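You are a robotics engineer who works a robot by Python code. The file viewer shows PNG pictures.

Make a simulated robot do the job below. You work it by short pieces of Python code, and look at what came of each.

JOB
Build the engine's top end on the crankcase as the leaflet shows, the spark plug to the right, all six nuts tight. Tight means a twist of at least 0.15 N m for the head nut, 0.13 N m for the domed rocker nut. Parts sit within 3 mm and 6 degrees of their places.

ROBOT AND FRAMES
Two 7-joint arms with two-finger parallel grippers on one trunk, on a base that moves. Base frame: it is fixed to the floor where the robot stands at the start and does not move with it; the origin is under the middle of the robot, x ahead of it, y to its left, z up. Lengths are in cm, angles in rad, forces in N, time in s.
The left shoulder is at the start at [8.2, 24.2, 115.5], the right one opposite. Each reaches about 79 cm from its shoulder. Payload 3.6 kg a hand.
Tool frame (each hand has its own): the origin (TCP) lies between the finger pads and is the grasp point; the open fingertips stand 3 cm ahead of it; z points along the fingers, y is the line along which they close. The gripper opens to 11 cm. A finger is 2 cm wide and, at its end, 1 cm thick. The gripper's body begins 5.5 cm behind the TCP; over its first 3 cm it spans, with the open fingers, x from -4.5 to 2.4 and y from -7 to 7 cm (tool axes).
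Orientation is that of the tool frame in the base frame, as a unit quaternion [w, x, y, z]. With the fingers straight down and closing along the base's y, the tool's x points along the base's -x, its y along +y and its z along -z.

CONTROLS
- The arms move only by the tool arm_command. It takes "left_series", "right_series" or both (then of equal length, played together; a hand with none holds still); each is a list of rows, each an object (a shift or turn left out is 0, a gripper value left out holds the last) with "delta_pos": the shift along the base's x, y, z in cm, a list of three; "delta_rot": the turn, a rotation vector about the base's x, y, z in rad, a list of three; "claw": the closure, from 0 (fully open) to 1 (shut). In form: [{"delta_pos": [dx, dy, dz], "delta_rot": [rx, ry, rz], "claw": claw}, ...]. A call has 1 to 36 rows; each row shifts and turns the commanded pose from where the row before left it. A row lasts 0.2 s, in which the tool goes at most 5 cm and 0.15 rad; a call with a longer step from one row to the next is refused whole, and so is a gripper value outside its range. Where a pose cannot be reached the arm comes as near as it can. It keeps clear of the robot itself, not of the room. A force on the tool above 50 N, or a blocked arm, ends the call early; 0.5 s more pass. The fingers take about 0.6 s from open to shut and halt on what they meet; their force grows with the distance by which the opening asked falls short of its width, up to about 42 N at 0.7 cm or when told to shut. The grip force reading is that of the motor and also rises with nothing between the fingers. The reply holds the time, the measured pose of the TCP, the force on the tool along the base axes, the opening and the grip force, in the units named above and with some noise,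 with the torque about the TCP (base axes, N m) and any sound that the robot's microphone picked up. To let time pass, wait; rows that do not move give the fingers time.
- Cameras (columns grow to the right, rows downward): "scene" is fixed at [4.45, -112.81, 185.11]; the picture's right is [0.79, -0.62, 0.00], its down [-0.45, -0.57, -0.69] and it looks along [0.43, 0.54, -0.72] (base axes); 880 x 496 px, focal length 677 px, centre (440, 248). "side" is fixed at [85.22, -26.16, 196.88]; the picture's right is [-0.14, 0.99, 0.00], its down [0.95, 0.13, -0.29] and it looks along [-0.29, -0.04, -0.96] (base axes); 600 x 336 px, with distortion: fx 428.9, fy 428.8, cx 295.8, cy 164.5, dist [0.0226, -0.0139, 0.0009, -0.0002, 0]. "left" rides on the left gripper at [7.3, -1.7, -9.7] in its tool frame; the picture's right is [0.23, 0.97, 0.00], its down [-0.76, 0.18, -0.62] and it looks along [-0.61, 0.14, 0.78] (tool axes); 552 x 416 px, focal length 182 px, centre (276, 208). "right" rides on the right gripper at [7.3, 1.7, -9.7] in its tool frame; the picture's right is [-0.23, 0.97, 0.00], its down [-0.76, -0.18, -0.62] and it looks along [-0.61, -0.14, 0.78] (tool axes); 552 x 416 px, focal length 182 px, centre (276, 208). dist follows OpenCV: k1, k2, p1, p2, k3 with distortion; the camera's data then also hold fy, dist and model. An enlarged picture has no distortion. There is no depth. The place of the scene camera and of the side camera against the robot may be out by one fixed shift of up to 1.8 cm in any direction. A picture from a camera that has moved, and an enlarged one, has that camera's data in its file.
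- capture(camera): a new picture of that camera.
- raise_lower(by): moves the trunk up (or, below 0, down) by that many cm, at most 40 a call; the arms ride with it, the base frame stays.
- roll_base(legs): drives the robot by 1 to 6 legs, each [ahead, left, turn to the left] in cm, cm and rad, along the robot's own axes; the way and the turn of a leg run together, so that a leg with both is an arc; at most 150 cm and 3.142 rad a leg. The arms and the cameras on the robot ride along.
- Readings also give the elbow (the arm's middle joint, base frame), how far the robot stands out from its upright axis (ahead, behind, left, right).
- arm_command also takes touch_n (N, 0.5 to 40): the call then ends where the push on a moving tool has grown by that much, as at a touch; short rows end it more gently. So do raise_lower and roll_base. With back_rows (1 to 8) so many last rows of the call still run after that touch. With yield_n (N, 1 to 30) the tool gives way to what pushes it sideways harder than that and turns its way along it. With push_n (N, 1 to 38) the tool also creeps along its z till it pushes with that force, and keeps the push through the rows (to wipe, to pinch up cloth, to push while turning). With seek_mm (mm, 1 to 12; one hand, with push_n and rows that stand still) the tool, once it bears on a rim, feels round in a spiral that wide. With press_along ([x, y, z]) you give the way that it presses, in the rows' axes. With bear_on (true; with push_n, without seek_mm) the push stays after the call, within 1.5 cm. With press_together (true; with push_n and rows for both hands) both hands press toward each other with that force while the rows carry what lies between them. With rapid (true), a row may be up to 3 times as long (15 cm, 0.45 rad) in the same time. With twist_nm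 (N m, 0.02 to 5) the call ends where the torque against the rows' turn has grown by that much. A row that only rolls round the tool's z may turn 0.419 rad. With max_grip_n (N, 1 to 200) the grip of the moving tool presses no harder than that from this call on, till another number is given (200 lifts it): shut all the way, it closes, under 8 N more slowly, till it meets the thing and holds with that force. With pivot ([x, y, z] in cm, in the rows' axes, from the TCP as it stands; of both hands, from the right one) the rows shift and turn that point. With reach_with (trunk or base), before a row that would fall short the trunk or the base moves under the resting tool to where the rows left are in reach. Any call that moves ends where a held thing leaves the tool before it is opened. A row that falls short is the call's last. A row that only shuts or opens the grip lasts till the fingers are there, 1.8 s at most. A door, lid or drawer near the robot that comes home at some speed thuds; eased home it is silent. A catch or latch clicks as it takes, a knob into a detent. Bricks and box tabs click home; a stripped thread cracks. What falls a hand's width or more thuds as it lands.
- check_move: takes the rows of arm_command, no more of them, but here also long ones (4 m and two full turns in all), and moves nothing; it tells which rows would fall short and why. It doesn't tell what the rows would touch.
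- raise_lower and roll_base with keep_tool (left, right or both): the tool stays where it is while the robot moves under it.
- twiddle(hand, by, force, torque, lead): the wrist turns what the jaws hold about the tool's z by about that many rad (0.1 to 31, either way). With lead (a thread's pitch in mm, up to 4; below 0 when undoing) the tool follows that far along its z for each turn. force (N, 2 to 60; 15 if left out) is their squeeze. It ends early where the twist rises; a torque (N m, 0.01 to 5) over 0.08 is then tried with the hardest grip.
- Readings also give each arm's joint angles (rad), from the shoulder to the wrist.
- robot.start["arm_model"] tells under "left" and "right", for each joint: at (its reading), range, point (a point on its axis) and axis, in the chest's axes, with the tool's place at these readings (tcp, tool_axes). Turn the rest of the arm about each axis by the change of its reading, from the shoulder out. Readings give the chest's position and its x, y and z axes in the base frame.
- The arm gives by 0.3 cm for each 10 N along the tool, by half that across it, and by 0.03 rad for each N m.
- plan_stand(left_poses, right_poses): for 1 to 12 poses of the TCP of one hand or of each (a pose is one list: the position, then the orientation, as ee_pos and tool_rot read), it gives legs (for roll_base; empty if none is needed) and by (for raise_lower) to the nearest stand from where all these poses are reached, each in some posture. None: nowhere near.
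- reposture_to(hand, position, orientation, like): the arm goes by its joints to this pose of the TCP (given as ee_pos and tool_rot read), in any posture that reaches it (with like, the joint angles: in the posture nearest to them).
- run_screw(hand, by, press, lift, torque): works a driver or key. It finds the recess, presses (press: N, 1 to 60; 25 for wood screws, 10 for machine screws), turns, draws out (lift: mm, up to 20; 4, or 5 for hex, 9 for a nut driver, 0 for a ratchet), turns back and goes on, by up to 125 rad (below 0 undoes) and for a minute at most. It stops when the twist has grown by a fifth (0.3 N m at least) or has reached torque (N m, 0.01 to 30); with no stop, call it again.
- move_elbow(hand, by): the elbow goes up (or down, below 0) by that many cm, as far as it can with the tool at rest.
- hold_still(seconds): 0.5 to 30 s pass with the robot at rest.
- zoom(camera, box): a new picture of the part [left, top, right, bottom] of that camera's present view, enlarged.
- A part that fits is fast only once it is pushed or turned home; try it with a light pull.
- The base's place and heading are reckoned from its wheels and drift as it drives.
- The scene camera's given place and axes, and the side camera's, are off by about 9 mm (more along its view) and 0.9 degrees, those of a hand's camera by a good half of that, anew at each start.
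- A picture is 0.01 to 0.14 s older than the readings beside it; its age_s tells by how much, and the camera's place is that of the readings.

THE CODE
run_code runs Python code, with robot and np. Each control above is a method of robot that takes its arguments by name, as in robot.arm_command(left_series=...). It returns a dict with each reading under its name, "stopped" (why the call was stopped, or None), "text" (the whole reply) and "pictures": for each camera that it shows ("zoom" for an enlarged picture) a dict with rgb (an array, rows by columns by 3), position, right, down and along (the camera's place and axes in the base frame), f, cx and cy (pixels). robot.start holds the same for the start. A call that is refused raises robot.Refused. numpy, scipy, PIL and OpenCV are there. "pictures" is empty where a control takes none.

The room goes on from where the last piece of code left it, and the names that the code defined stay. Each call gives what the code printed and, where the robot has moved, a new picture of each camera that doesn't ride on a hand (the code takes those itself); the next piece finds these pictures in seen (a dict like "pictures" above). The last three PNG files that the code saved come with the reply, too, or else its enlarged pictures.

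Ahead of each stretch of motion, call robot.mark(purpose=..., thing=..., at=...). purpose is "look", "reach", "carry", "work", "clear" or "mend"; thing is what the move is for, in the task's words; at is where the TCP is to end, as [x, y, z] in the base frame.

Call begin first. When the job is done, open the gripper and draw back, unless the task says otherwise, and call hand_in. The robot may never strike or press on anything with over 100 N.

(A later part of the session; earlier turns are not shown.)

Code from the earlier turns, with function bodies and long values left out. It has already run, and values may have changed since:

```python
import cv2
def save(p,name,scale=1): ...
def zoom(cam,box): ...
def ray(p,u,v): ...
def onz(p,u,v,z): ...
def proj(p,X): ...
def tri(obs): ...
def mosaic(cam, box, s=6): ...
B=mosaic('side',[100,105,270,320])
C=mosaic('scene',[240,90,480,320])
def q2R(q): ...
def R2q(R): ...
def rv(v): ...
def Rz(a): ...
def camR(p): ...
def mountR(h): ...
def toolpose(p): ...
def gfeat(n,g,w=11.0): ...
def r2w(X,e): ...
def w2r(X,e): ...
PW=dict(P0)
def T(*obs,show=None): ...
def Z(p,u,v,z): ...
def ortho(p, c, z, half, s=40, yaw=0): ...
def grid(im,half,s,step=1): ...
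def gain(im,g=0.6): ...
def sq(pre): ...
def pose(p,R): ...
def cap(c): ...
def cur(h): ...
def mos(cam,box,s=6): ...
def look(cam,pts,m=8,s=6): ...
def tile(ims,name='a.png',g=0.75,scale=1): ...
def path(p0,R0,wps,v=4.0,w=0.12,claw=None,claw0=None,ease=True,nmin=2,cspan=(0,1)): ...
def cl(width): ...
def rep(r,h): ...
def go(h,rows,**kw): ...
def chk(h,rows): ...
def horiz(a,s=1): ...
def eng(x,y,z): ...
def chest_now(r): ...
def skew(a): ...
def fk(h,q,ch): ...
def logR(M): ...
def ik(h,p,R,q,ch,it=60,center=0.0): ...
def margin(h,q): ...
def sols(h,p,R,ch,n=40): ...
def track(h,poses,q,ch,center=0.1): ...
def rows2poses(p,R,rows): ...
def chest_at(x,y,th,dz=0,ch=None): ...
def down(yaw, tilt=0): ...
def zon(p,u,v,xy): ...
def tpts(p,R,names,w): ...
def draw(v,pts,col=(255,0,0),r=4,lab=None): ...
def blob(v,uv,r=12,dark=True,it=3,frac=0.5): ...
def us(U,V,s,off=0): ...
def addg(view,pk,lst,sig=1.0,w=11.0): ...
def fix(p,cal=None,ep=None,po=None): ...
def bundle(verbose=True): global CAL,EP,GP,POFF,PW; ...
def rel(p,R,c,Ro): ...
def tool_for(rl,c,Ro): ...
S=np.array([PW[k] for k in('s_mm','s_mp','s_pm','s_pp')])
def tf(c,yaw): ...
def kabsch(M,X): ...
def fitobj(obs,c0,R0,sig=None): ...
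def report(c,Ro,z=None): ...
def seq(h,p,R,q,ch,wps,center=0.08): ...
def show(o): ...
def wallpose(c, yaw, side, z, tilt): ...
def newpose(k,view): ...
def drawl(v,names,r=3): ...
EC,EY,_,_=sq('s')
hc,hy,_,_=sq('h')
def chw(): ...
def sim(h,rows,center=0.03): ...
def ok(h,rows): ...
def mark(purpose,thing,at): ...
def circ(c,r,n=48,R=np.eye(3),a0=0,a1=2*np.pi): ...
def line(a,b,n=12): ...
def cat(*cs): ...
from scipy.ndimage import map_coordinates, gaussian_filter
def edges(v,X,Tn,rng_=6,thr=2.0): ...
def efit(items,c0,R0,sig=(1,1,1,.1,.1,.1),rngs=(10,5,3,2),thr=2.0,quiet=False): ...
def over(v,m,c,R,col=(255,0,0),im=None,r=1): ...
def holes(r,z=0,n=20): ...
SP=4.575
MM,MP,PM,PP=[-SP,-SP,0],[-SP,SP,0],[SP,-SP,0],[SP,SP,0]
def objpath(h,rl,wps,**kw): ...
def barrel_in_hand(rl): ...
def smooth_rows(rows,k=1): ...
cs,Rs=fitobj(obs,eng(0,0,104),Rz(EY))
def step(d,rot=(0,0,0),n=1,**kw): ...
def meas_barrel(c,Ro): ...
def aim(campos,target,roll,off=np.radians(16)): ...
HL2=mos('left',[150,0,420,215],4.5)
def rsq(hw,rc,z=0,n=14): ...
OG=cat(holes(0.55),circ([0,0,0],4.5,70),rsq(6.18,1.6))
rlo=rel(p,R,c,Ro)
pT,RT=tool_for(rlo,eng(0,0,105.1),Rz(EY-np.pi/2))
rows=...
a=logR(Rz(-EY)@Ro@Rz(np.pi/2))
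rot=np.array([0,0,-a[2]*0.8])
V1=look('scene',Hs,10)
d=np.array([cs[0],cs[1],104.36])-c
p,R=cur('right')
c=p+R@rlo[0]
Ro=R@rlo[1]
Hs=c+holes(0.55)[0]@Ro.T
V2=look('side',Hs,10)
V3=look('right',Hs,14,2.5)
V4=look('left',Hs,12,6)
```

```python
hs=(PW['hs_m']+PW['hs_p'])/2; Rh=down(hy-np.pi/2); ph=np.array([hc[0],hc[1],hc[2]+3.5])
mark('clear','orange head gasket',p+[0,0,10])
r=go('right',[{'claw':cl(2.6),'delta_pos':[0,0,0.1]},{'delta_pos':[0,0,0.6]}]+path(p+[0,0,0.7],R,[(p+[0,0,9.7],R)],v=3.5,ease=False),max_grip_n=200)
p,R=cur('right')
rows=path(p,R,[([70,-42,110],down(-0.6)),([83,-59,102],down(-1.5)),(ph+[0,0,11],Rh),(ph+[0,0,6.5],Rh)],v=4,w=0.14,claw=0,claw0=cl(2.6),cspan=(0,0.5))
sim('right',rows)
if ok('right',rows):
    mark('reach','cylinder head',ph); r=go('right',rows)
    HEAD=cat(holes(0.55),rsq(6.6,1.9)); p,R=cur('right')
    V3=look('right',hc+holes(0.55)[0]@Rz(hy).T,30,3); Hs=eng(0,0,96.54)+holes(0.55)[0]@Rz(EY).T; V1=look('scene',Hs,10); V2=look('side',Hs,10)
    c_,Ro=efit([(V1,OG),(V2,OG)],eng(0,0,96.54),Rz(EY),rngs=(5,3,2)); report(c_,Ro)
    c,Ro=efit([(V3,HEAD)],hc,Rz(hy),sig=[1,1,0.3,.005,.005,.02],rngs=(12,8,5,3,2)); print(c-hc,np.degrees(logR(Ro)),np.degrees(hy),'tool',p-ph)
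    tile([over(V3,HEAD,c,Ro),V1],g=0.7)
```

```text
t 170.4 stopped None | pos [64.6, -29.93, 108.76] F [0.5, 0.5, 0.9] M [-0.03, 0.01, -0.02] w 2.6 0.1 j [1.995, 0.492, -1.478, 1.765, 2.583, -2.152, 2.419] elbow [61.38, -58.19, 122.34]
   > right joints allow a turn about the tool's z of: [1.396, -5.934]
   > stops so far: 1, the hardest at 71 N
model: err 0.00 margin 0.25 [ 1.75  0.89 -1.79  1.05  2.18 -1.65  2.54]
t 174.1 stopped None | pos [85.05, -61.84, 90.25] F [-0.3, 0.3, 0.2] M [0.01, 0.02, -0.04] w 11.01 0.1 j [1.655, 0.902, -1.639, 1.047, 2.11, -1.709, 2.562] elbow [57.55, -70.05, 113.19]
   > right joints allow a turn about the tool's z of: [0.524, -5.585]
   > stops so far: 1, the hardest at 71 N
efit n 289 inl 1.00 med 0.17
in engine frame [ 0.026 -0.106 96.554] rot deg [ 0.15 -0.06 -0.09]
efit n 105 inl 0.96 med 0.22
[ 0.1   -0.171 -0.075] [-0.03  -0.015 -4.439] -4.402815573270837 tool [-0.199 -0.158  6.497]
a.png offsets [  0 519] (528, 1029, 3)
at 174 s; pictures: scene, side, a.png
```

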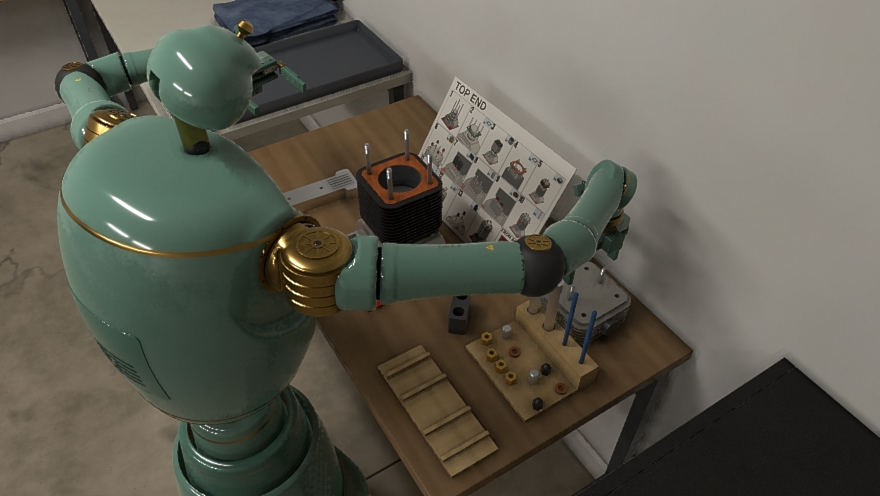

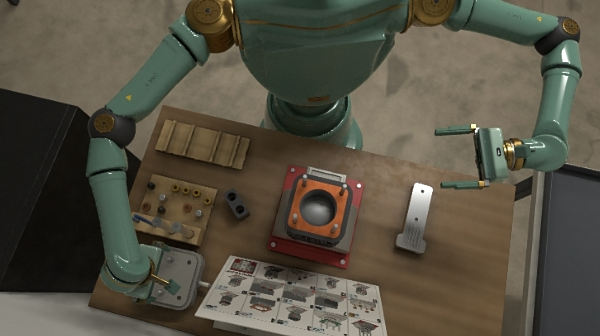

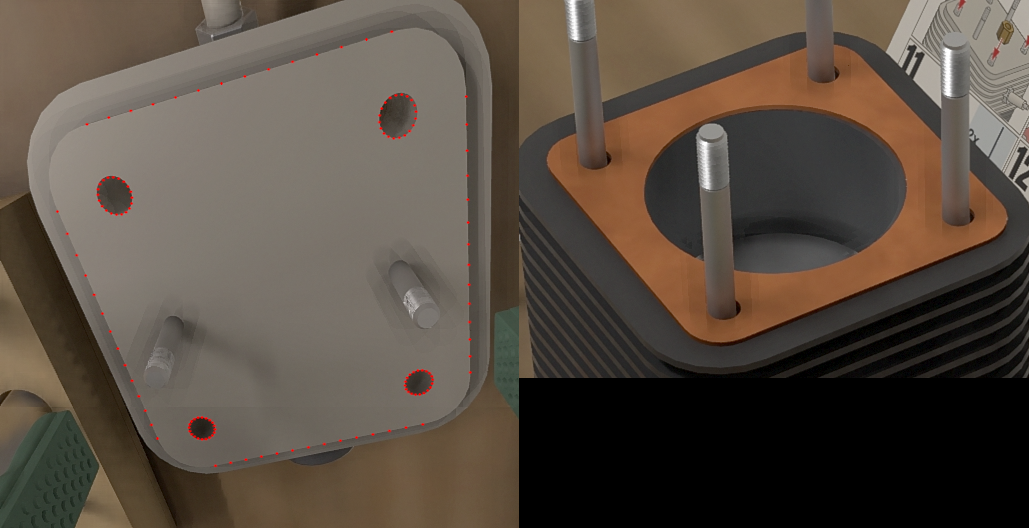

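```python
Rh=down(logR(Ro)[2]-np.pi/2); ph=c+[0,0,3.45]
r=go('right',path(p,R,[(ph+[0,0,3.5],Rh),(ph,Rh)],v=1.8)+[{'claw':cl(9.4)},{'claw':1.0}])
p,R=cur('right'); V0=mos('right',[130,20,420,220],2.2)
c,Ro=efit([(V0,HEAD)],c,Ro,sig=[1,1,0.3,.005,.005,.02],rngs=(12,8,5,3,2)); rlh=rel(p,R,c,Ro); print(rlh[0])
mark('carry','cylinder head',eng(0,0,106))
r=go('right',step([0,0,2.0],n=6)+step([0,0,0],n=2))
Va=mos('right',[130,20,420,220],2.2); p,R=cur('right')
c,Ro=efit([(Va,HEAD)],p+R@rlh[0],R@rlh[1],rngs=(12,8,5,3,2)); n=rel(p,R,c,Ro); print(n[0],np.degrees(logR(n[1]@rlh[1].T)),c,np.degrees(logR(Ro)))
tile([V0,over(Va,HEAD,c,Ro)],g=0.7)
```

```text
t 176.9 stopped None | pos [85.65, -61.87, 83.44] F [-3.9, -0.3, -0.4] M [0.18, -1.23, 0.14] w 9.16 41.5 j [1.515, 0.827, -1.618, 0.908, 2.037, -1.555, 2.438] elbow [58.02, -68.17, 109.99]
   > right joints allow a turn about the tool's z of: [0.524, -5.411]
   > stops so far: 1, the hardest at 71 N
efit n 63 inl 0.90 med 0.20
[ 0.061 -0.013  3.44 ]
t 179.4 stopped None | pos [85.55, -61.74, 85.67] F [0.8, 1.1, -24.1] M [-0.02, 0.02, -0.01] w 9.15 42.2 j [1.557, 0.857, -1.613, 0.967, 2.054, -1.613, 2.492] elbow [58.15, -68.97, 111.39]
   > right joints allow a turn about the tool's z of: [0.524, -5.585]
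   > stops so far: 1, the hardest at 71 N
efit n 79 inl 0.96 med 0.15
[ 0.057 -0.007  3.445] [ 0.067 -0.097 -0.13 ] [ 85.459 -61.552  82.325] [-0.142  0.208 -4.395]
a.png offsets [  0 638] (440, 1276, 3)
at 179 s; pictures: scene, side, a.png
```

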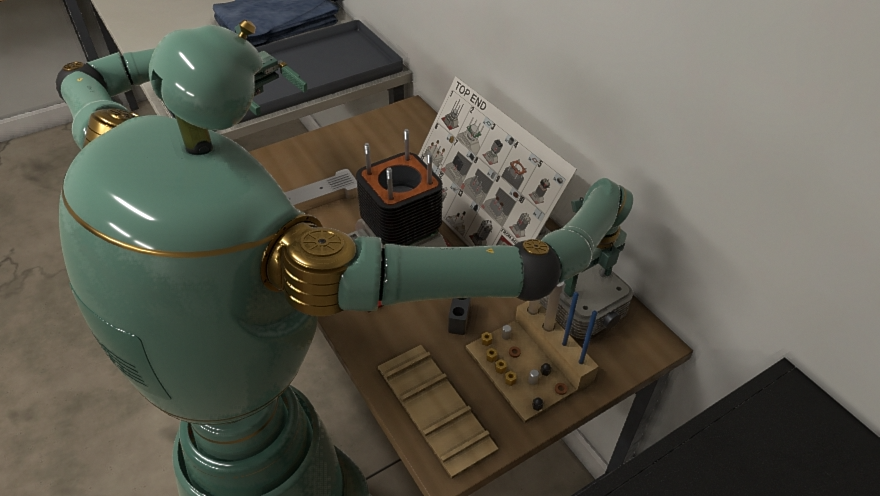

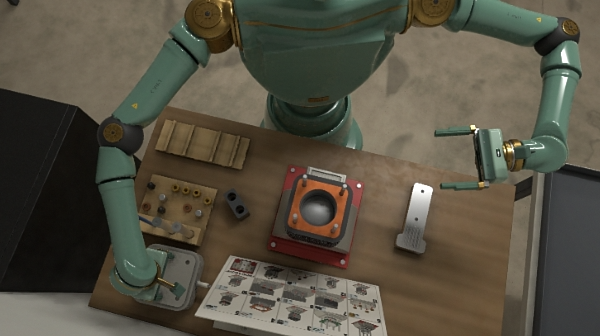

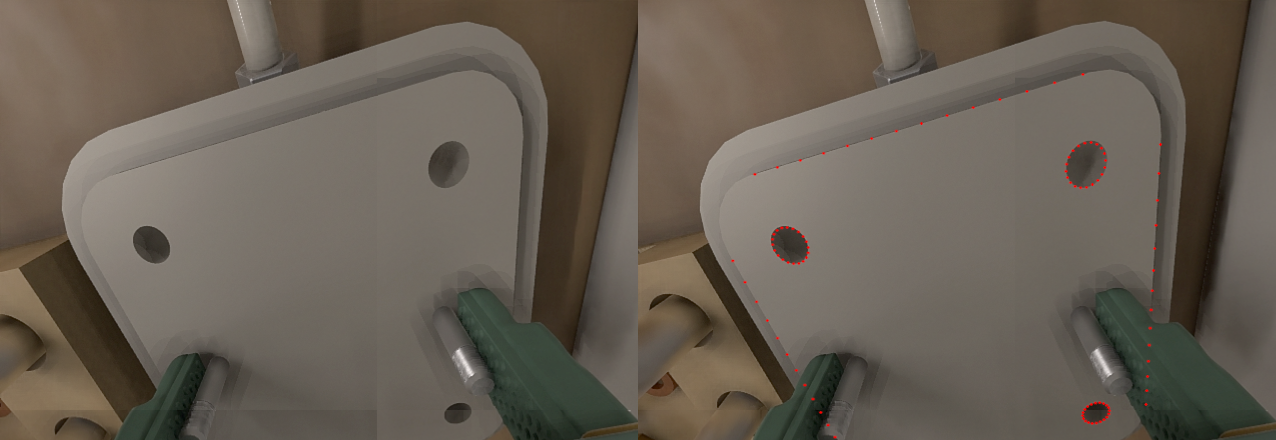

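```python
rlh=n; y0=logR(Ro)[2]; y1=EY+np.pi
rows=objpath('right',rlh,[(c+[0,0,12],Rz(y0)),(c+[-0.5,0.3,22],Rz(y0+0.12)),([79,-52,111],Rz(y0+1.1)),([71,-38,113],Rz(y0+2.2)),(eng(0.3,-2.5,112.8),Rz(y1-0.06)),(eng(0,0,111.6),Rz(y1))],v=3.0,w=0.145)
rows=smooth_rows(rows,1); print(len(rows)); sim('right',rows)
if len(rows)<=36 and ok('right',rows):
    r=go('right',rows)
    p,R=cur('right'); c=p+R@rlh[0]; Ro=R@rlh[1]; Xc=np.array([c+Ro@np.array([a,b,z]) for a in(-7.4,7.4) for b in(-7.4,7.4) for z in(0,-8)])
    V1=look('scene',Xc,4); V2=look('side',Xc,4); V4=look('left',Xc,8,5)
    tile([over(V1,HEAD,c,Ro),over(V2,HEAD,c,Ro),over(V4,HEAD,c,Ro)],g=0.7)
```

```text
33
model: err 0.00 margin 0.07 [ 2.1   0.28 -1.46  1.49  2.72 -2.27  0.87]
t 187.2 stopped None | pos [65.43, -24.98, 114.97] F [-0.3, -0.9, -25.1] M [-0.01, -0.01, -0.03] w 9.15 42.2 j [2.053, 0.29, -1.386, 1.492, 2.744, -2.37, 0.944] elbow [61.15, -52.24, 125.11]
   > right joints allow a turn about the tool's z of: [2.618, -4.189]
   > stops so far: 1, the hardest at 71 N
a.png offsets [   0  684 1254] (624, 1979, 3)
at 187 s; pictures: scene, side, a.png
```

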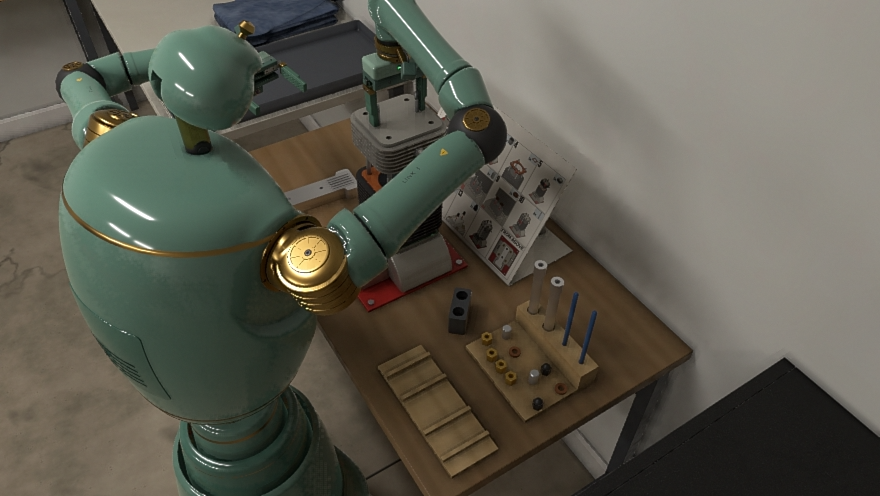

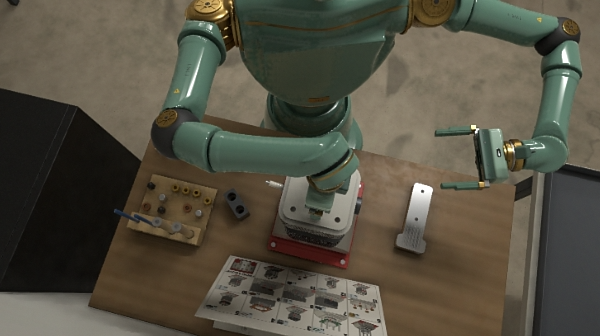

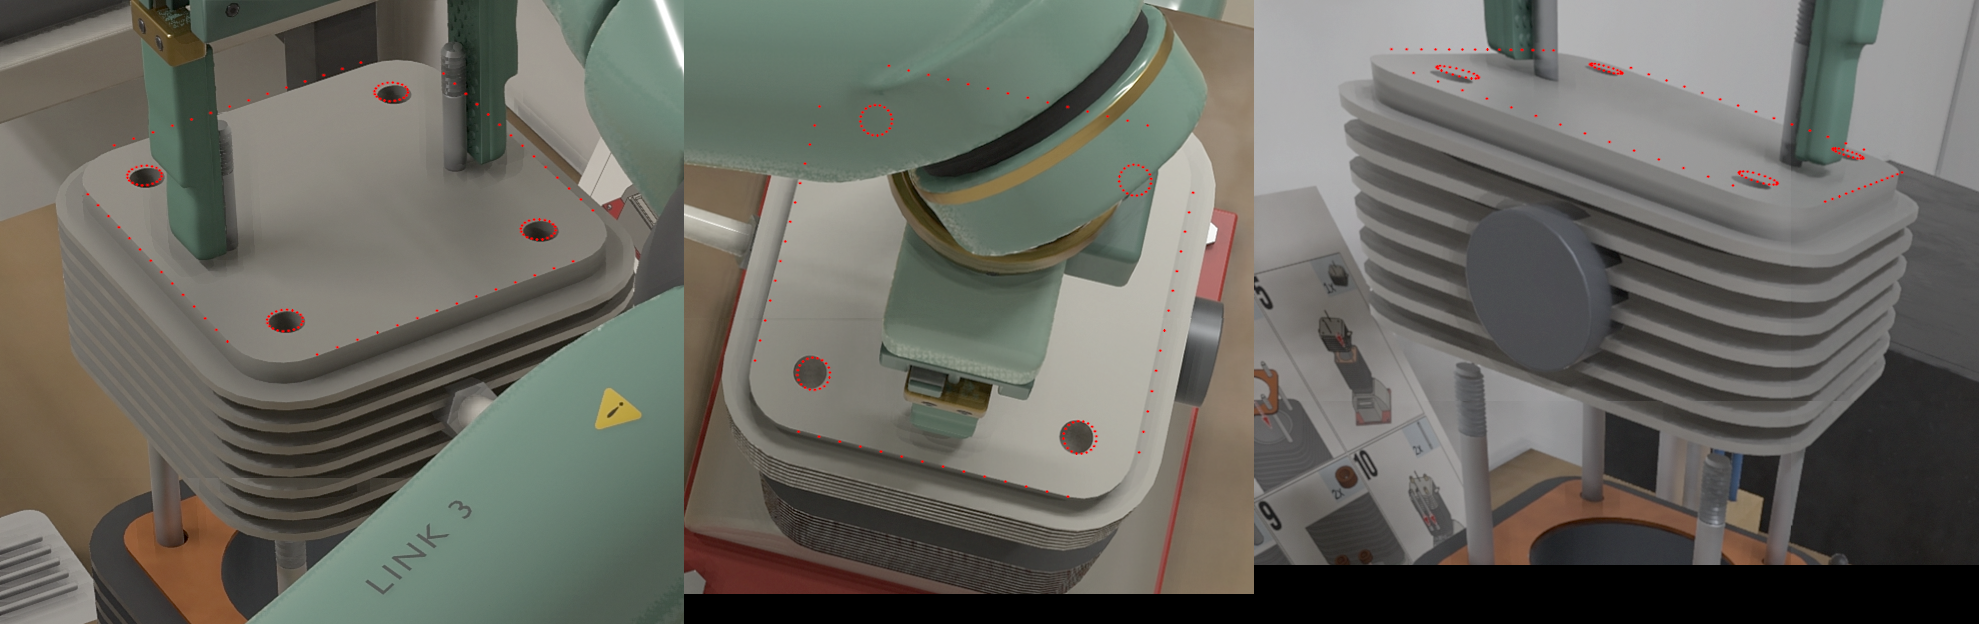

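```python
def meas_head(c,Ro):
    Xc=np.array([c+Ro@np.array([a,b,z]) for a in(-7.4,7.4) for b in(-7.4,7.4) for z in(0,-3)])
    V1=look('scene',Xc,4); V2=look('side',Xc,4)
    c,Ro=efit([(V1,HEAD),(V2,HEAD)],c,Ro,rngs=(8,5,3,2)); report(c,Ro@Rz(np.pi)); report(c+Ro@[0,0,-6.1],Ro@Rz(np.pi)); return c,Ro,V1,V2
c,Ro,V1,V2=meas_head(c,Ro); p,R=cur('right')
rot=-logR(Ro@Rz(np.pi)@Rz(-EY)); cb=c+Ro@[0,0,-6.1]
d=np.array([cs[0],cs[1],104.45])-cb-np.cross(rot,cb-p); print(d,np.degrees(rot))
r=go('right',step(d,rot,3))
c,Ro,V1,V2=meas_head(np.array([cs[0],cs[1],110.55]),Rz(EY+np.pi)); tile([over(V1,HEAD,c,Ro),over(V2,HEAD,c,Ro)],g=0.7,scale=0.7)
```

```text
efit n 158 inl 0.94 med 0.27
in engine frame [  0.068  -0.394 111.562] rot deg [-0.59  0.25  0.14]
in engine frame [  0.041  -0.456 105.462] rot deg [-0.59  0.25  0.14]
[-0.057  0.349 -1.009] [ 0.556 -0.315 -0.136]
t 188.3 stopped None | pos [65.18, -24.59, 113.97] F [0.2, -0.2, -25.1] M [0.02, 0.04, -0.01] w 9.15 41.9 j [2.023, 0.291, -1.374, 1.52, 2.697, -2.342, 0.946] elbow [61.12, -52.14, 124.37]
   > right joints allow a turn about the tool's z of: [2.618, -4.189]
   > stops so far: 1, the hardest at 71 N
efit n 164 inl 0.97 med 0.31
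in engine frame [ -0.145  -0.005 110.6  ] rot deg [0.15 0.02 0.08]
in engine frame [ -0.147   0.01  104.5  ] rot deg [0.15 0.02 0.08]
a.png offsets [  0 678] (570, 1242, 3)
at 188 s; pictures: scene, side, a.png
```

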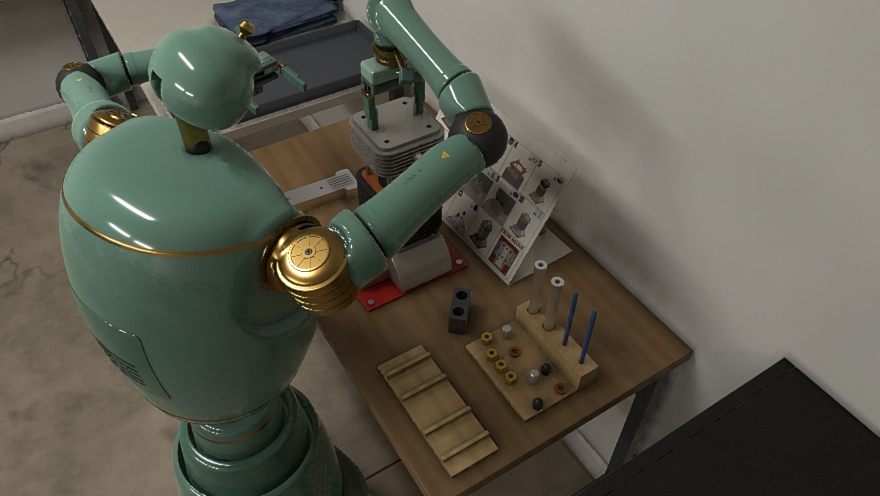

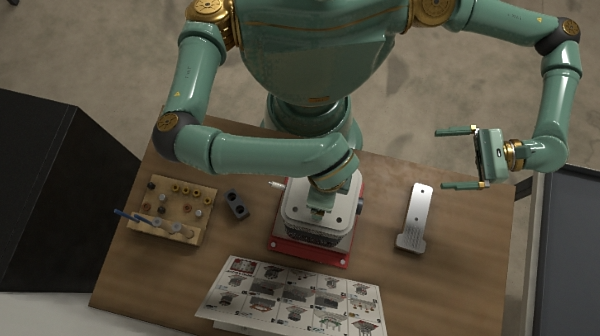

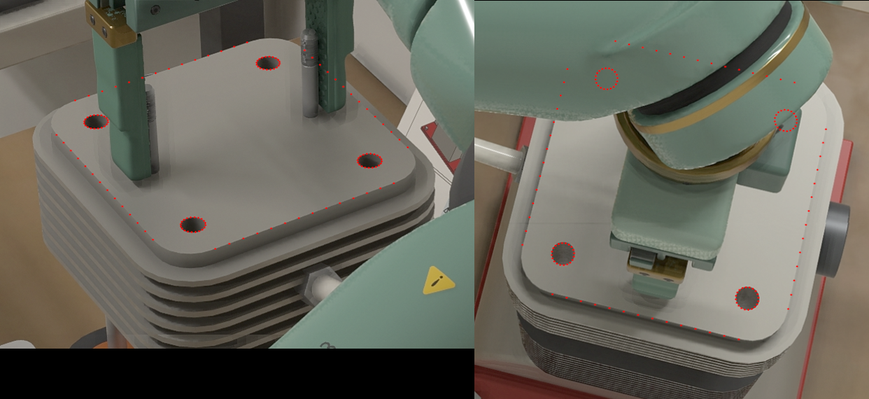

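```python
d=np.array([cs[0],cs[1],110.4])-c; d[:2]*=0.85
p0,R=cur('right')
r=go('right',step(d)+step([0,0,-0.9],n=3)+step([0,0,-6.0],n=6)+step([0,0,-2.0],n=5),touch_n=16)
p,R=cur('right'); c,Ro,V1,V2=meas_head(c+p-p0,Ro); V4=look('left',np.array([eng(a,b,z) for a in(-8,8) for b in(-8,8) for z in(94,105)]),5,5)
tile([over(V1,HEAD,c,Ro),over(V2,HEAD,c,Ro),V4],g=0.7,scale=0.8)
```

```text
t 193.0 stopped stopped in row 15 (right hand): the force on the tool changed by as much as was asked; the commanded pose now lies on the row's line, as far along as the tool got | pos [65.37, -24.55, 106.16] F [0.7, -0.4, -21.4] M [0.05, 0.01, 0.06] w 9.15 42.5 j [1.794, 0.314, -1.319, 1.634, 2.475, -2.302, 0.96] elbow [62.69, -52.23, 117.16]
   > right joints allow a turn about the tool's z of: [2.967, -4.363]
   > stops so far: 1, the hardest at 71 N
   > stopped in row 15 (right hand): the force on the tool changed by as much as was asked; the commanded pose now lies on the row's line, as far along as the tool got
efit n 129 inl 0.83 med 0.22
in engine frame [  0.041   0.011 102.742] rot deg [-0.04  0.26  0.04]
in engine frame [ 0.014  0.007 96.642] rot deg [-0.04  0.26  0.04]
a.png offsets [   0  654 1176] (580, 1831, 3)
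at 193 s; pictures: scene, side, a.png
```

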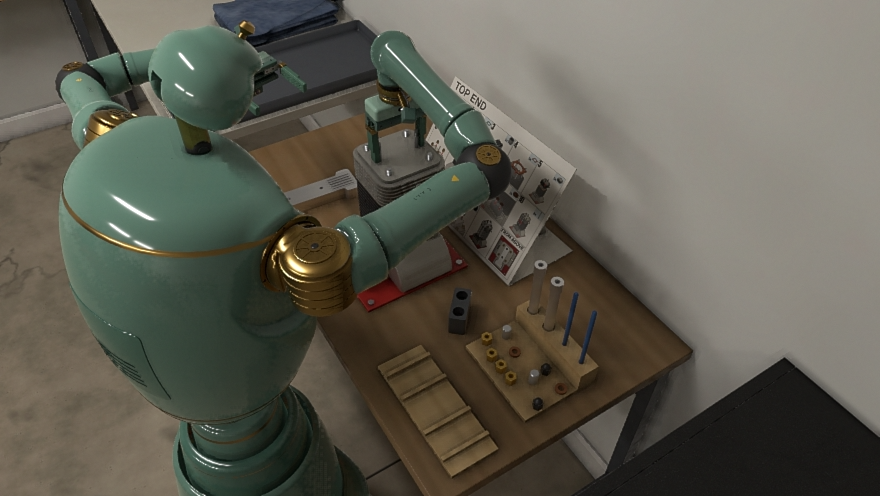

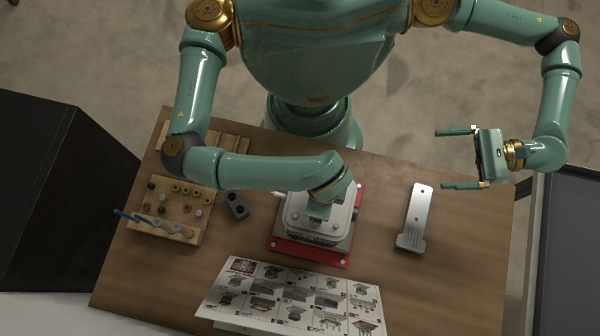

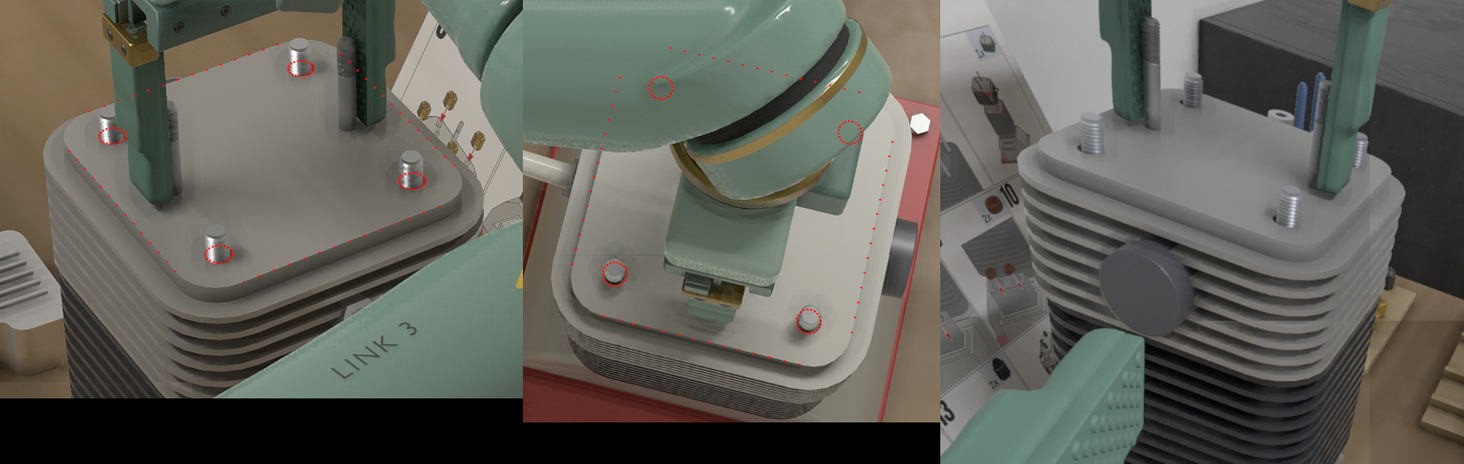

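```python
r=go('right',step([0,0,-0.7],n=2)+[{'claw':cl(10.6)}])
p,R=cur('right'); V3=look('right',np.array([eng(a,b,104) for a,b,_ in(MM,PM)]),18,6)
V4=look('left',np.array([eng(-SP,SP,104),eng(-4.19,0,107),eng(-4.19,0,103)]),6,6)
tc=np.array([63.5,-64.5,0]); TY=EY
o1=grid(gain(ortho(B,tc,76.8,12,36,TY),0.6),12,36)
tile([V3],'a.png',g=0.7,scale=0.8); save(o1,'b.png')
c,Ro,V1,V2=meas_head(c,Ro); HC,HRo=c,Ro@Rz(np.pi)
```

```text
t 193.9 stopped None | pos [65.26, -24.65, 105.85] F [-0.2, -0.5, 5.5] M [-0.09, 0.07, 0.03] w 10.63 0.0 j [1.785, 0.316, -1.321, 1.637, 2.461, -2.293, 0.955] elbow [62.64, -52.67, 117.38]
   > right joints allow a turn about the tool's z of: [2.967, -4.363]
   > stops so far: 1, the hardest at 71 N
a.png offsets [0] (468, 1140, 3)
efit n 122 inl 0.86 med 0.28
in engine frame [ -0.059   0.032 102.732] rot deg [-0.04  0.18 -0.07]
in engine frame [-0.078  0.028 96.632] rot deg [-0.04  0.18 -0.07]
at 194 s; pictures: scene, side, a.png, b.png
```

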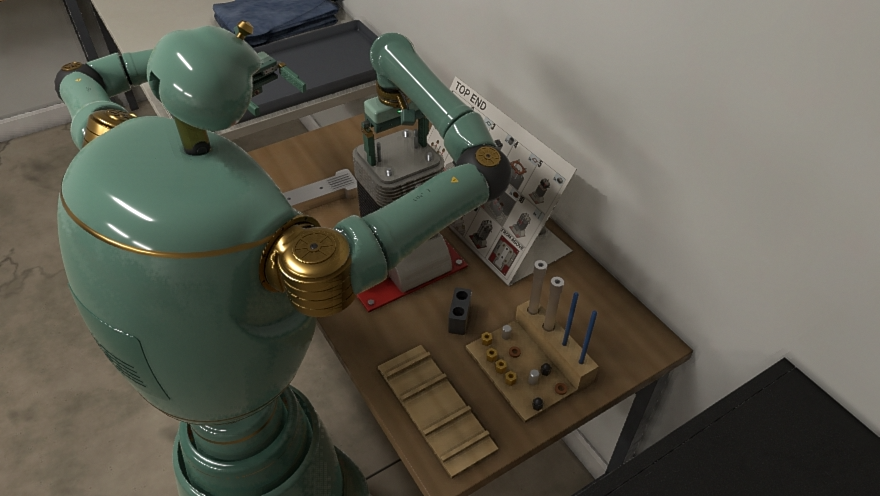

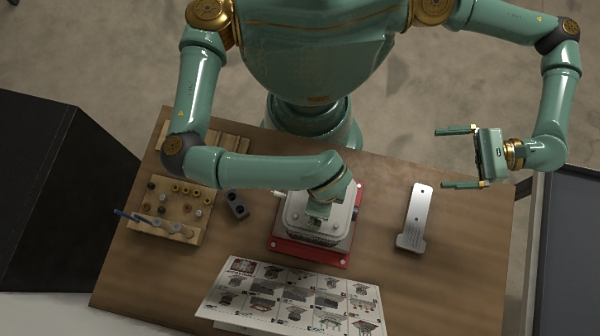

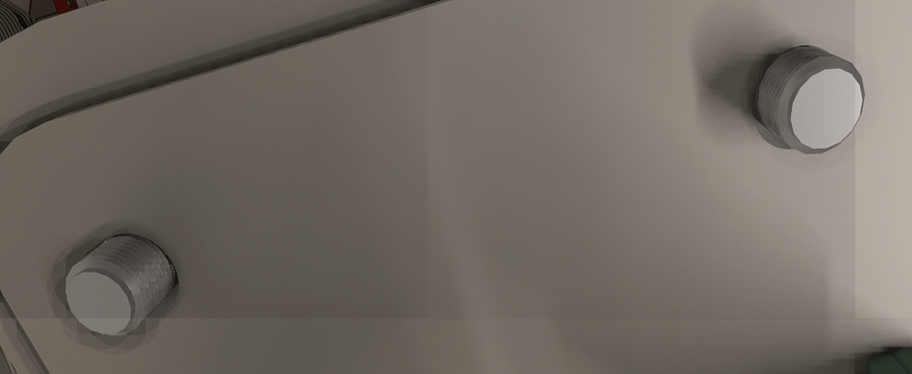

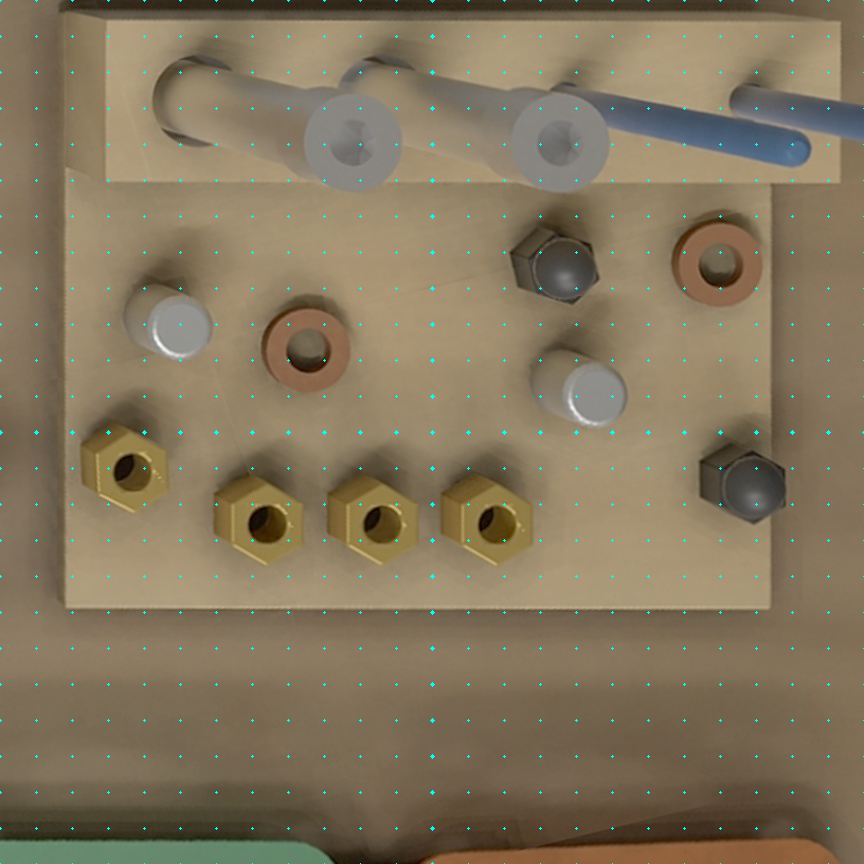

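```python
def pitch(v,xy,z0,z1,r=0.35):
    f=fix(v); d=np.array(f['position'][:2])-xy[:2]; d/=np.linalg.norm(d); zs=np.linspace(z0,z1,300); out=0
    g=cv2.cvtColor(v['rgb'],cv2.COLOR_RGB2GRAY).astype(float); fr=np.linspace(4,14,201)
    for o in(-.15,-.07,0,.07,.15):
        X=np.stack([xy[0]+d[0]*r-d[1]*o+0*zs,xy[1]+d[1]*r+d[0]*o+0*zs,zs],1); uv=proj(f,X); s=map_coordinates(g,[uv[:,1],uv[:,0]],order=3); s=(s-np.polyval(np.polyfit(zs-z0,s,3),zs-z0))*np.hanning(300)
        out=out+np.abs(np.exp(2j*np.pi*fr[:,None]*zs[None])@s)
    return round(10/fr[out.argmax()],3)
print('pitch mm',pitch(HL2,PW['s_mp'],101.9,103.7),pitch(HL2,PW['s_pp'],101.9,103.7),pitch(C,PW['s_mm'],101.9,103.7), 'rocker',pitch(V4,eng(-4.24,0,0),105.4,106.8,0.3))
def hexa(af,z=0,n=7):
    r=af/np.sqrt(3); V=[np.array([r*np.cos(a),r*np.sin(a),z]) for a in np.arange(7)*np.pi/3]
    return cat(*[line(V[i]*0.85+V[i+1]*0.15,V[i]*0.15+V[i+1]*0.85,n) for i in range(6)])
NY=EY+np.radians(60); Rn=down(NY)
p,R=cur('right'); n1=PW['n1']; pn=n1+[0,0,1.6]
mark('reach','head nut',pn)
rows=path(p,R,[(p+[0,0,5.5],R),(p+[-2,-10,6],down(1.3)),([61.5,-48,98],Rn),(pn+[0,0.5,9],Rn),(pn+[0,0,3.2],Rn)],v=4,claw=cl(3.1),claw0=cl(10.6),cspan=(0.3,0.7))
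sim('right',rows)
if ok('right',rows):
    r=go('right',rows); p,R=cur('right')
    V3=look('right',np.array([n1,p+3*R[:,2]]),22,6); NUT=cat(hexa(1.9),circ([0,0,0],0.53,24))
    tile([over(V3,NUT,n1,Rz(EY))],g=0.7)
```

```text
pitch mm 1.504 1.504 1.493 rocker 1.25
model: err 0.00 margin 0.16 [ 1.33  1.28 -1.61  2.08  1.67 -1.49  0.59]
t 198.3 stopped None | pos [63.35, -56.28, 81.19] F [-0.5, -0.3, 0.2] M [0.03, 0.02, 0.0] w 3.09 0.1 j [1.159, 1.281, -1.424, 2.073, 1.662, -1.538, 0.599] elbow [47.78, -79.17, 109.29]
   > right joints allow a turn about the tool's z of: [2.269, -3.491]
   > stops so far: 1, the hardest at 71 N
a.png offsets [0] (300, 276, 3)
at 198 s; pictures: scene, side, a.png
```

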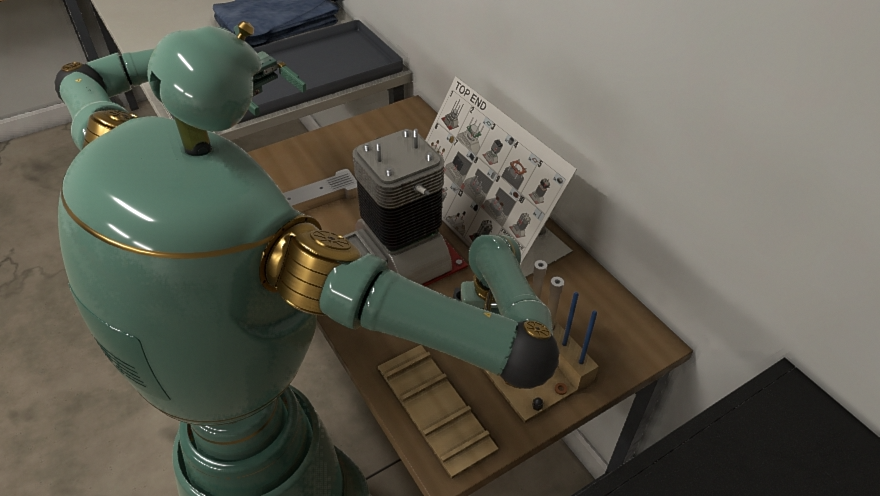

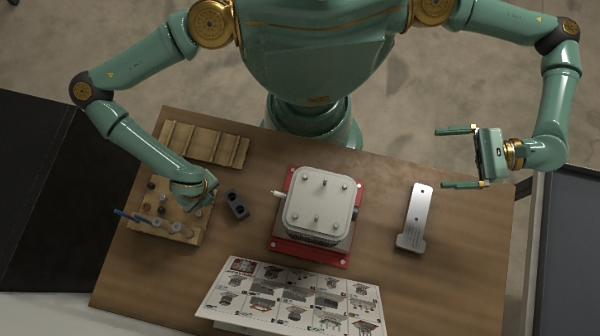

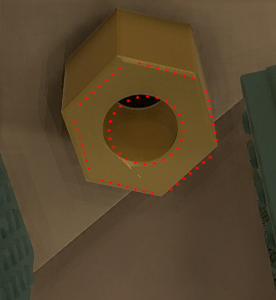

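```python
def xf(m,c,R=np.eye(3)): return np.array(c,float)+m[0]@R.T,m[1]@R.T
NUT=cat(hexa(1.9),circ([0,0,0],0.53,24))
WASH=cat(circ([0,0,0],1.165,36),circ([0,0,0],0.6,24))
ON=['n1','n2','n3','n4','w1','w2']
def tray_model(ref):
    ms=[xf(NUT,PW[k]-ref,Rz(EY)) for k in ON if k[0]=='n']+[xf(WASH,PW[k]-ref) for k in ON if k[0]=='w']
    return cat(*ms)
def tray_fix(k,show=True):
    """returns the place of part k in the frame of the present hand readings"""
    p,R=cur('right'); ref=PW[k]; pts=np.array([PW[j] for j in ON]+[ref,p+3*R[:,2]]); v0=cap('right'); uv=proj(fix(v0),pts)
    pts=pts[(uv[:,0]>60)&(uv[:,0]<490)&(uv[:,1]>5)&(uv[:,1]<230)]
    v=look('right',pts,16,4); m=tray_model(ref)
    c,Ro=efit([(v,m)],ref,np.eye(3),sig=[.5,.5,.15,.002,.002,.004],rngs=(12,8,4,3,2)); print('offset',c-ref,np.degrees(logR(Ro)))
    return c,v,over(v,m,c,Ro)
c,v,im=tray_fix('n1'); tile([im],g=0.7)
```

```text
efit n 140 inl 0.81 med 0.41
offset [ 0.062 -0.056 -0.081] [ 0.004 -0.041 -0.012]
a.png offsets [0] (676, 536, 3)
at 198 s; pictures: a.png
```

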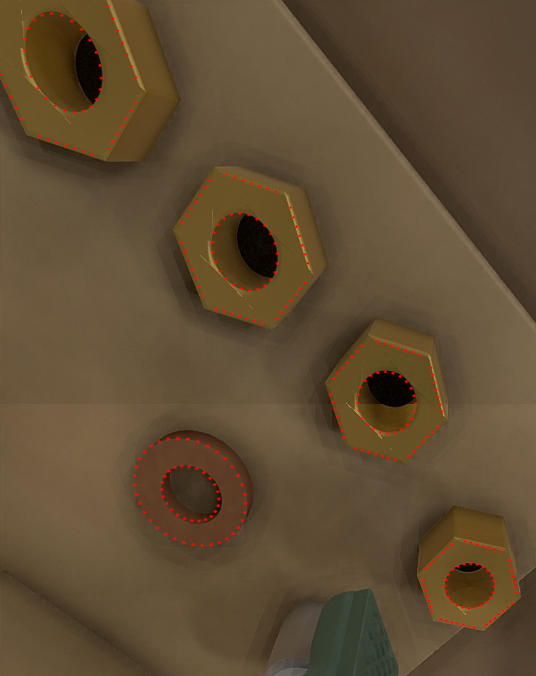

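```python
p,R=cur('right'); pn=c+[0,0,1.6]
r=go('right',path(p,R,[(pn+[0,0,1.2],Rn),(pn,Rn)],v=1.4))
c,v,im=tray_fix('n1'); p,R=cur('right'); print('nut in tool',R.T@(c-p),np.degrees(logR(R@Rn.T))); tile([im],g=0.7,scale=0.6)
```

```text
t 199.6 stopped None | pos [63.61, -55.88, 78.36] F [0.4, 0.2, 0.1] M [0.0, 0.02, 0.04] w 3.09 0.0 j [1.107, 1.236, -1.438, 2.011, 1.597, -1.471, 0.56] elbow [48.47, -78.22, 107.91]
   > right joints allow a turn about the tool's z of: [2.443, -3.491]
   > stops so far: 1, the hardest at 71 N
efit n 128 inl 0.84 med 0.39
offset [ 0.073 -0.1   -0.106] [ 0.014 -0.014 -0.047]
nut in tool [ 0.229 -0.011  1.669] [-0.041  0.335  0.172]
a.png offsets [0] (788, 660, 3)
at 200 s; pictures: scene, side, a.png
```

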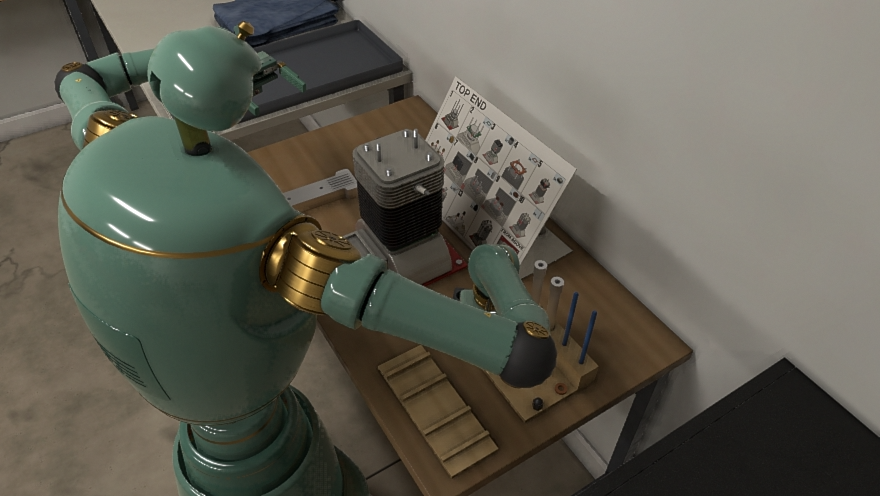

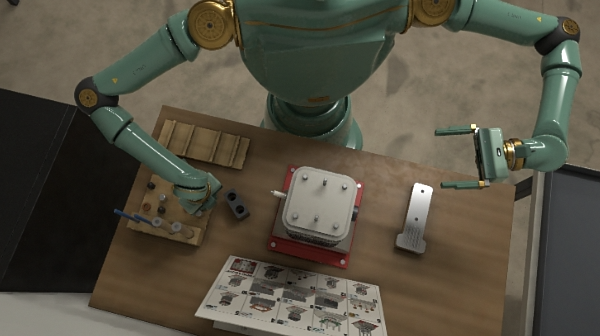

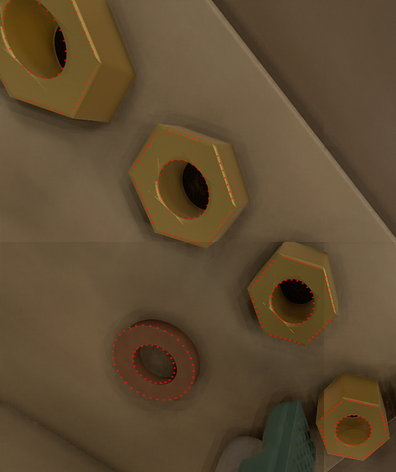

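```python
def center(k,ztool,tolx=0.07,toly=0.15,it=3,fn=None):
    for i in range(it+1):
        c,v,im=(fn or tray_fix)(k); p,R=cur('right'); e=R.T@(c-p)-[0,0,ztool]; print(' in tool err',e)
        if (abs(e[0])<tolx and abs(e[1])<toly and abs(e[2])<0.15) or i==it: break
        go('right',step(R@e*(1.0 if i==0 else 0.8)))
    return c,im
c,im=center('n1',1.62)
r=go('right',[{'claw':1.0}],max_grip_n=20)
c,v,im=tray_fix('n1'); p,R=cur('right'); print('gripped; nut in tool',R.T@(c-p)); nt=R.T@(c-p); tile([im],g=0.7,scale=0.6)
```

```text
efit n 120 inl 0.75 med 0.35
offset [ 0.076 -0.101 -0.119] [ 0.06   0.026 -0.04 ]
 in tool err [ 0.228 -0.013  0.062]
t 200.1 stopped None | pos [63.41, -56.15, 78.33] F [0.6, 0.7, 0.2] M [0.01, 0.01, 0.03] w 3.09 0.2 j [1.103, 1.243, -1.438, 2.016, 1.593, -1.466, 0.557] elbow [48.14, -78.65, 107.99]
   > right joints allow a turn about the tool's z of: [2.443, -3.491]
   > stops so far: 1, the hardest at 71 N
efit n 118 inl 0.88 med 0.43
offset [-0.001  0.041 -0.157] [ 0.003 -0.024  0.06 ]
 in tool err [-0.06  -0.009  0.014]
t 201.4 stopped None | pos [63.36, -56.19, 78.3] F [-0.3, -0.7, -0.9] M [-0.01, 0.02, 0.01] w 1.97 19.8 j [1.101, 1.244, -1.438, 2.016, 1.593, -1.466, 0.555] elbow [48.18, -78.25, 108.05]
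   > right joints allow a turn about the tool's z of: [2.443, -3.491]
   > stops so far: 1, the hardest at 71 N
efit n 118 inl 0.76 med 0.36
offset [ 0.003  0.043 -0.192] [ 0.04  -0.02   0.118]
gripped; nut in tool [-0.126 -0.02   1.635]
a.png offsets [0] (764, 660, 3)
at 201 s; pictures: scene, side, a.png
```

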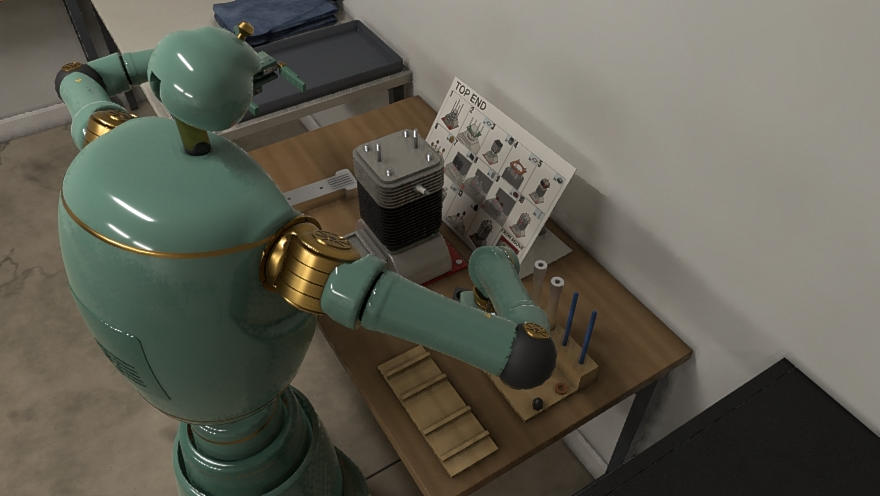

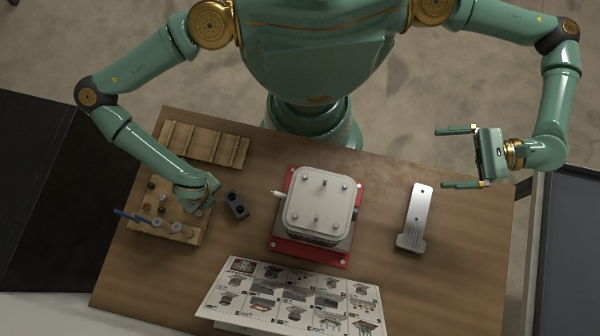

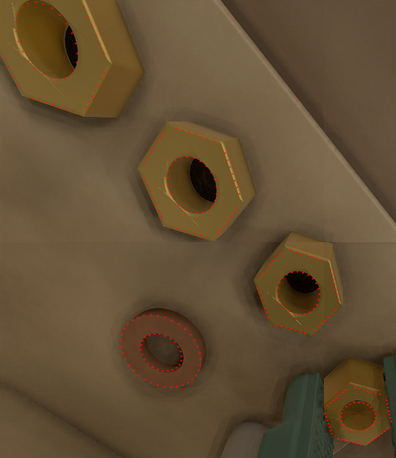

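```python
ON.remove('n1')
STUD={k:np.array([*(cs+Rs@np.array(m))[:2],104.01]) for k,m in(('mm',MM),('mp',MP),('pm',PM),('pp',PP))}
NH=1.85
def carry_nut(k,nt,Rn,gap=1.0,H=NH,top=None):
    p,R=cur('right'); s_=STUD[k] if top is None else top; pT=s_+[0,0,H+gap]-Rn@nt
    zc=max(112,pT[2]+2.5)
    rows=path(p,R,[(p+[0,0,7],R),([p[0]-0.5,p[1]+4,100],Rn),([(pT[0]+p[0])/2,-43,zc-1],Rn),(pT+[0,-2.5,zc-pT[2]],Rn),(pT,Rn)],v=4.2)
    if not ok('right',rows): return False
    mark('carry','head nut' if top is None else 'domed rocker nut',pT-[0,0,gap]); go('right',rows); return True
carry_nut('mm',nt,Rn)
p,R=cur('right'); c=p+R@nt
def nutmodel(H=NH): 
    r=1.95/np.sqrt(3); return cat(NUT,hexa(1.9,-H),*[line([r*np.cos(a),r*np.sin(a),-0.2],[r*np.cos(a),r*np.sin(a),-H+0.2],6) for a in np.arange(6)*np.pi/3])
NM=nutmodel(); Xn=np.array([c+[0,0,1],STUD['mm']-[0,0,1.3]])
V1=look('scene',Xn,12); V4=look('left',Xn,14); V3=look('right',np.array([c,eng(-7,-7,102.7),eng(-7,2,102.7),eng(0,-7,102.7)]),15,4)
tile([over(V1,NM,c,Rz(EY)),over(V4,NM,c,Rz(EY))],g=0.7,scale=2.5); tile([over(V3,HEAD,HC,HRo,im=over(V3,NUT,c,Rz(EY)))],'b.png',g=0.7)
```

```text
t 205.2 stopped None | pos [60.26, -28.87, 108.55] F [0.3, 0.1, -0.9] M [-0.01, 0.01, 0.02] w 1.97 19.4 j [1.958, 0.466, -1.412, 1.904, 2.592, -2.168, 1.541] elbow [61.5, -57.48, 121.94]
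   > right joints allow a turn about the tool's z of: [2.269, -5.061]
   > stops so far: 1, the hardest at 71 N
a.png offsets [  0 144] (336, 336, 3)
b.png offsets [0] (392, 572, 3)
at 205 s; pictures: scene, side, a.png, b.png
```

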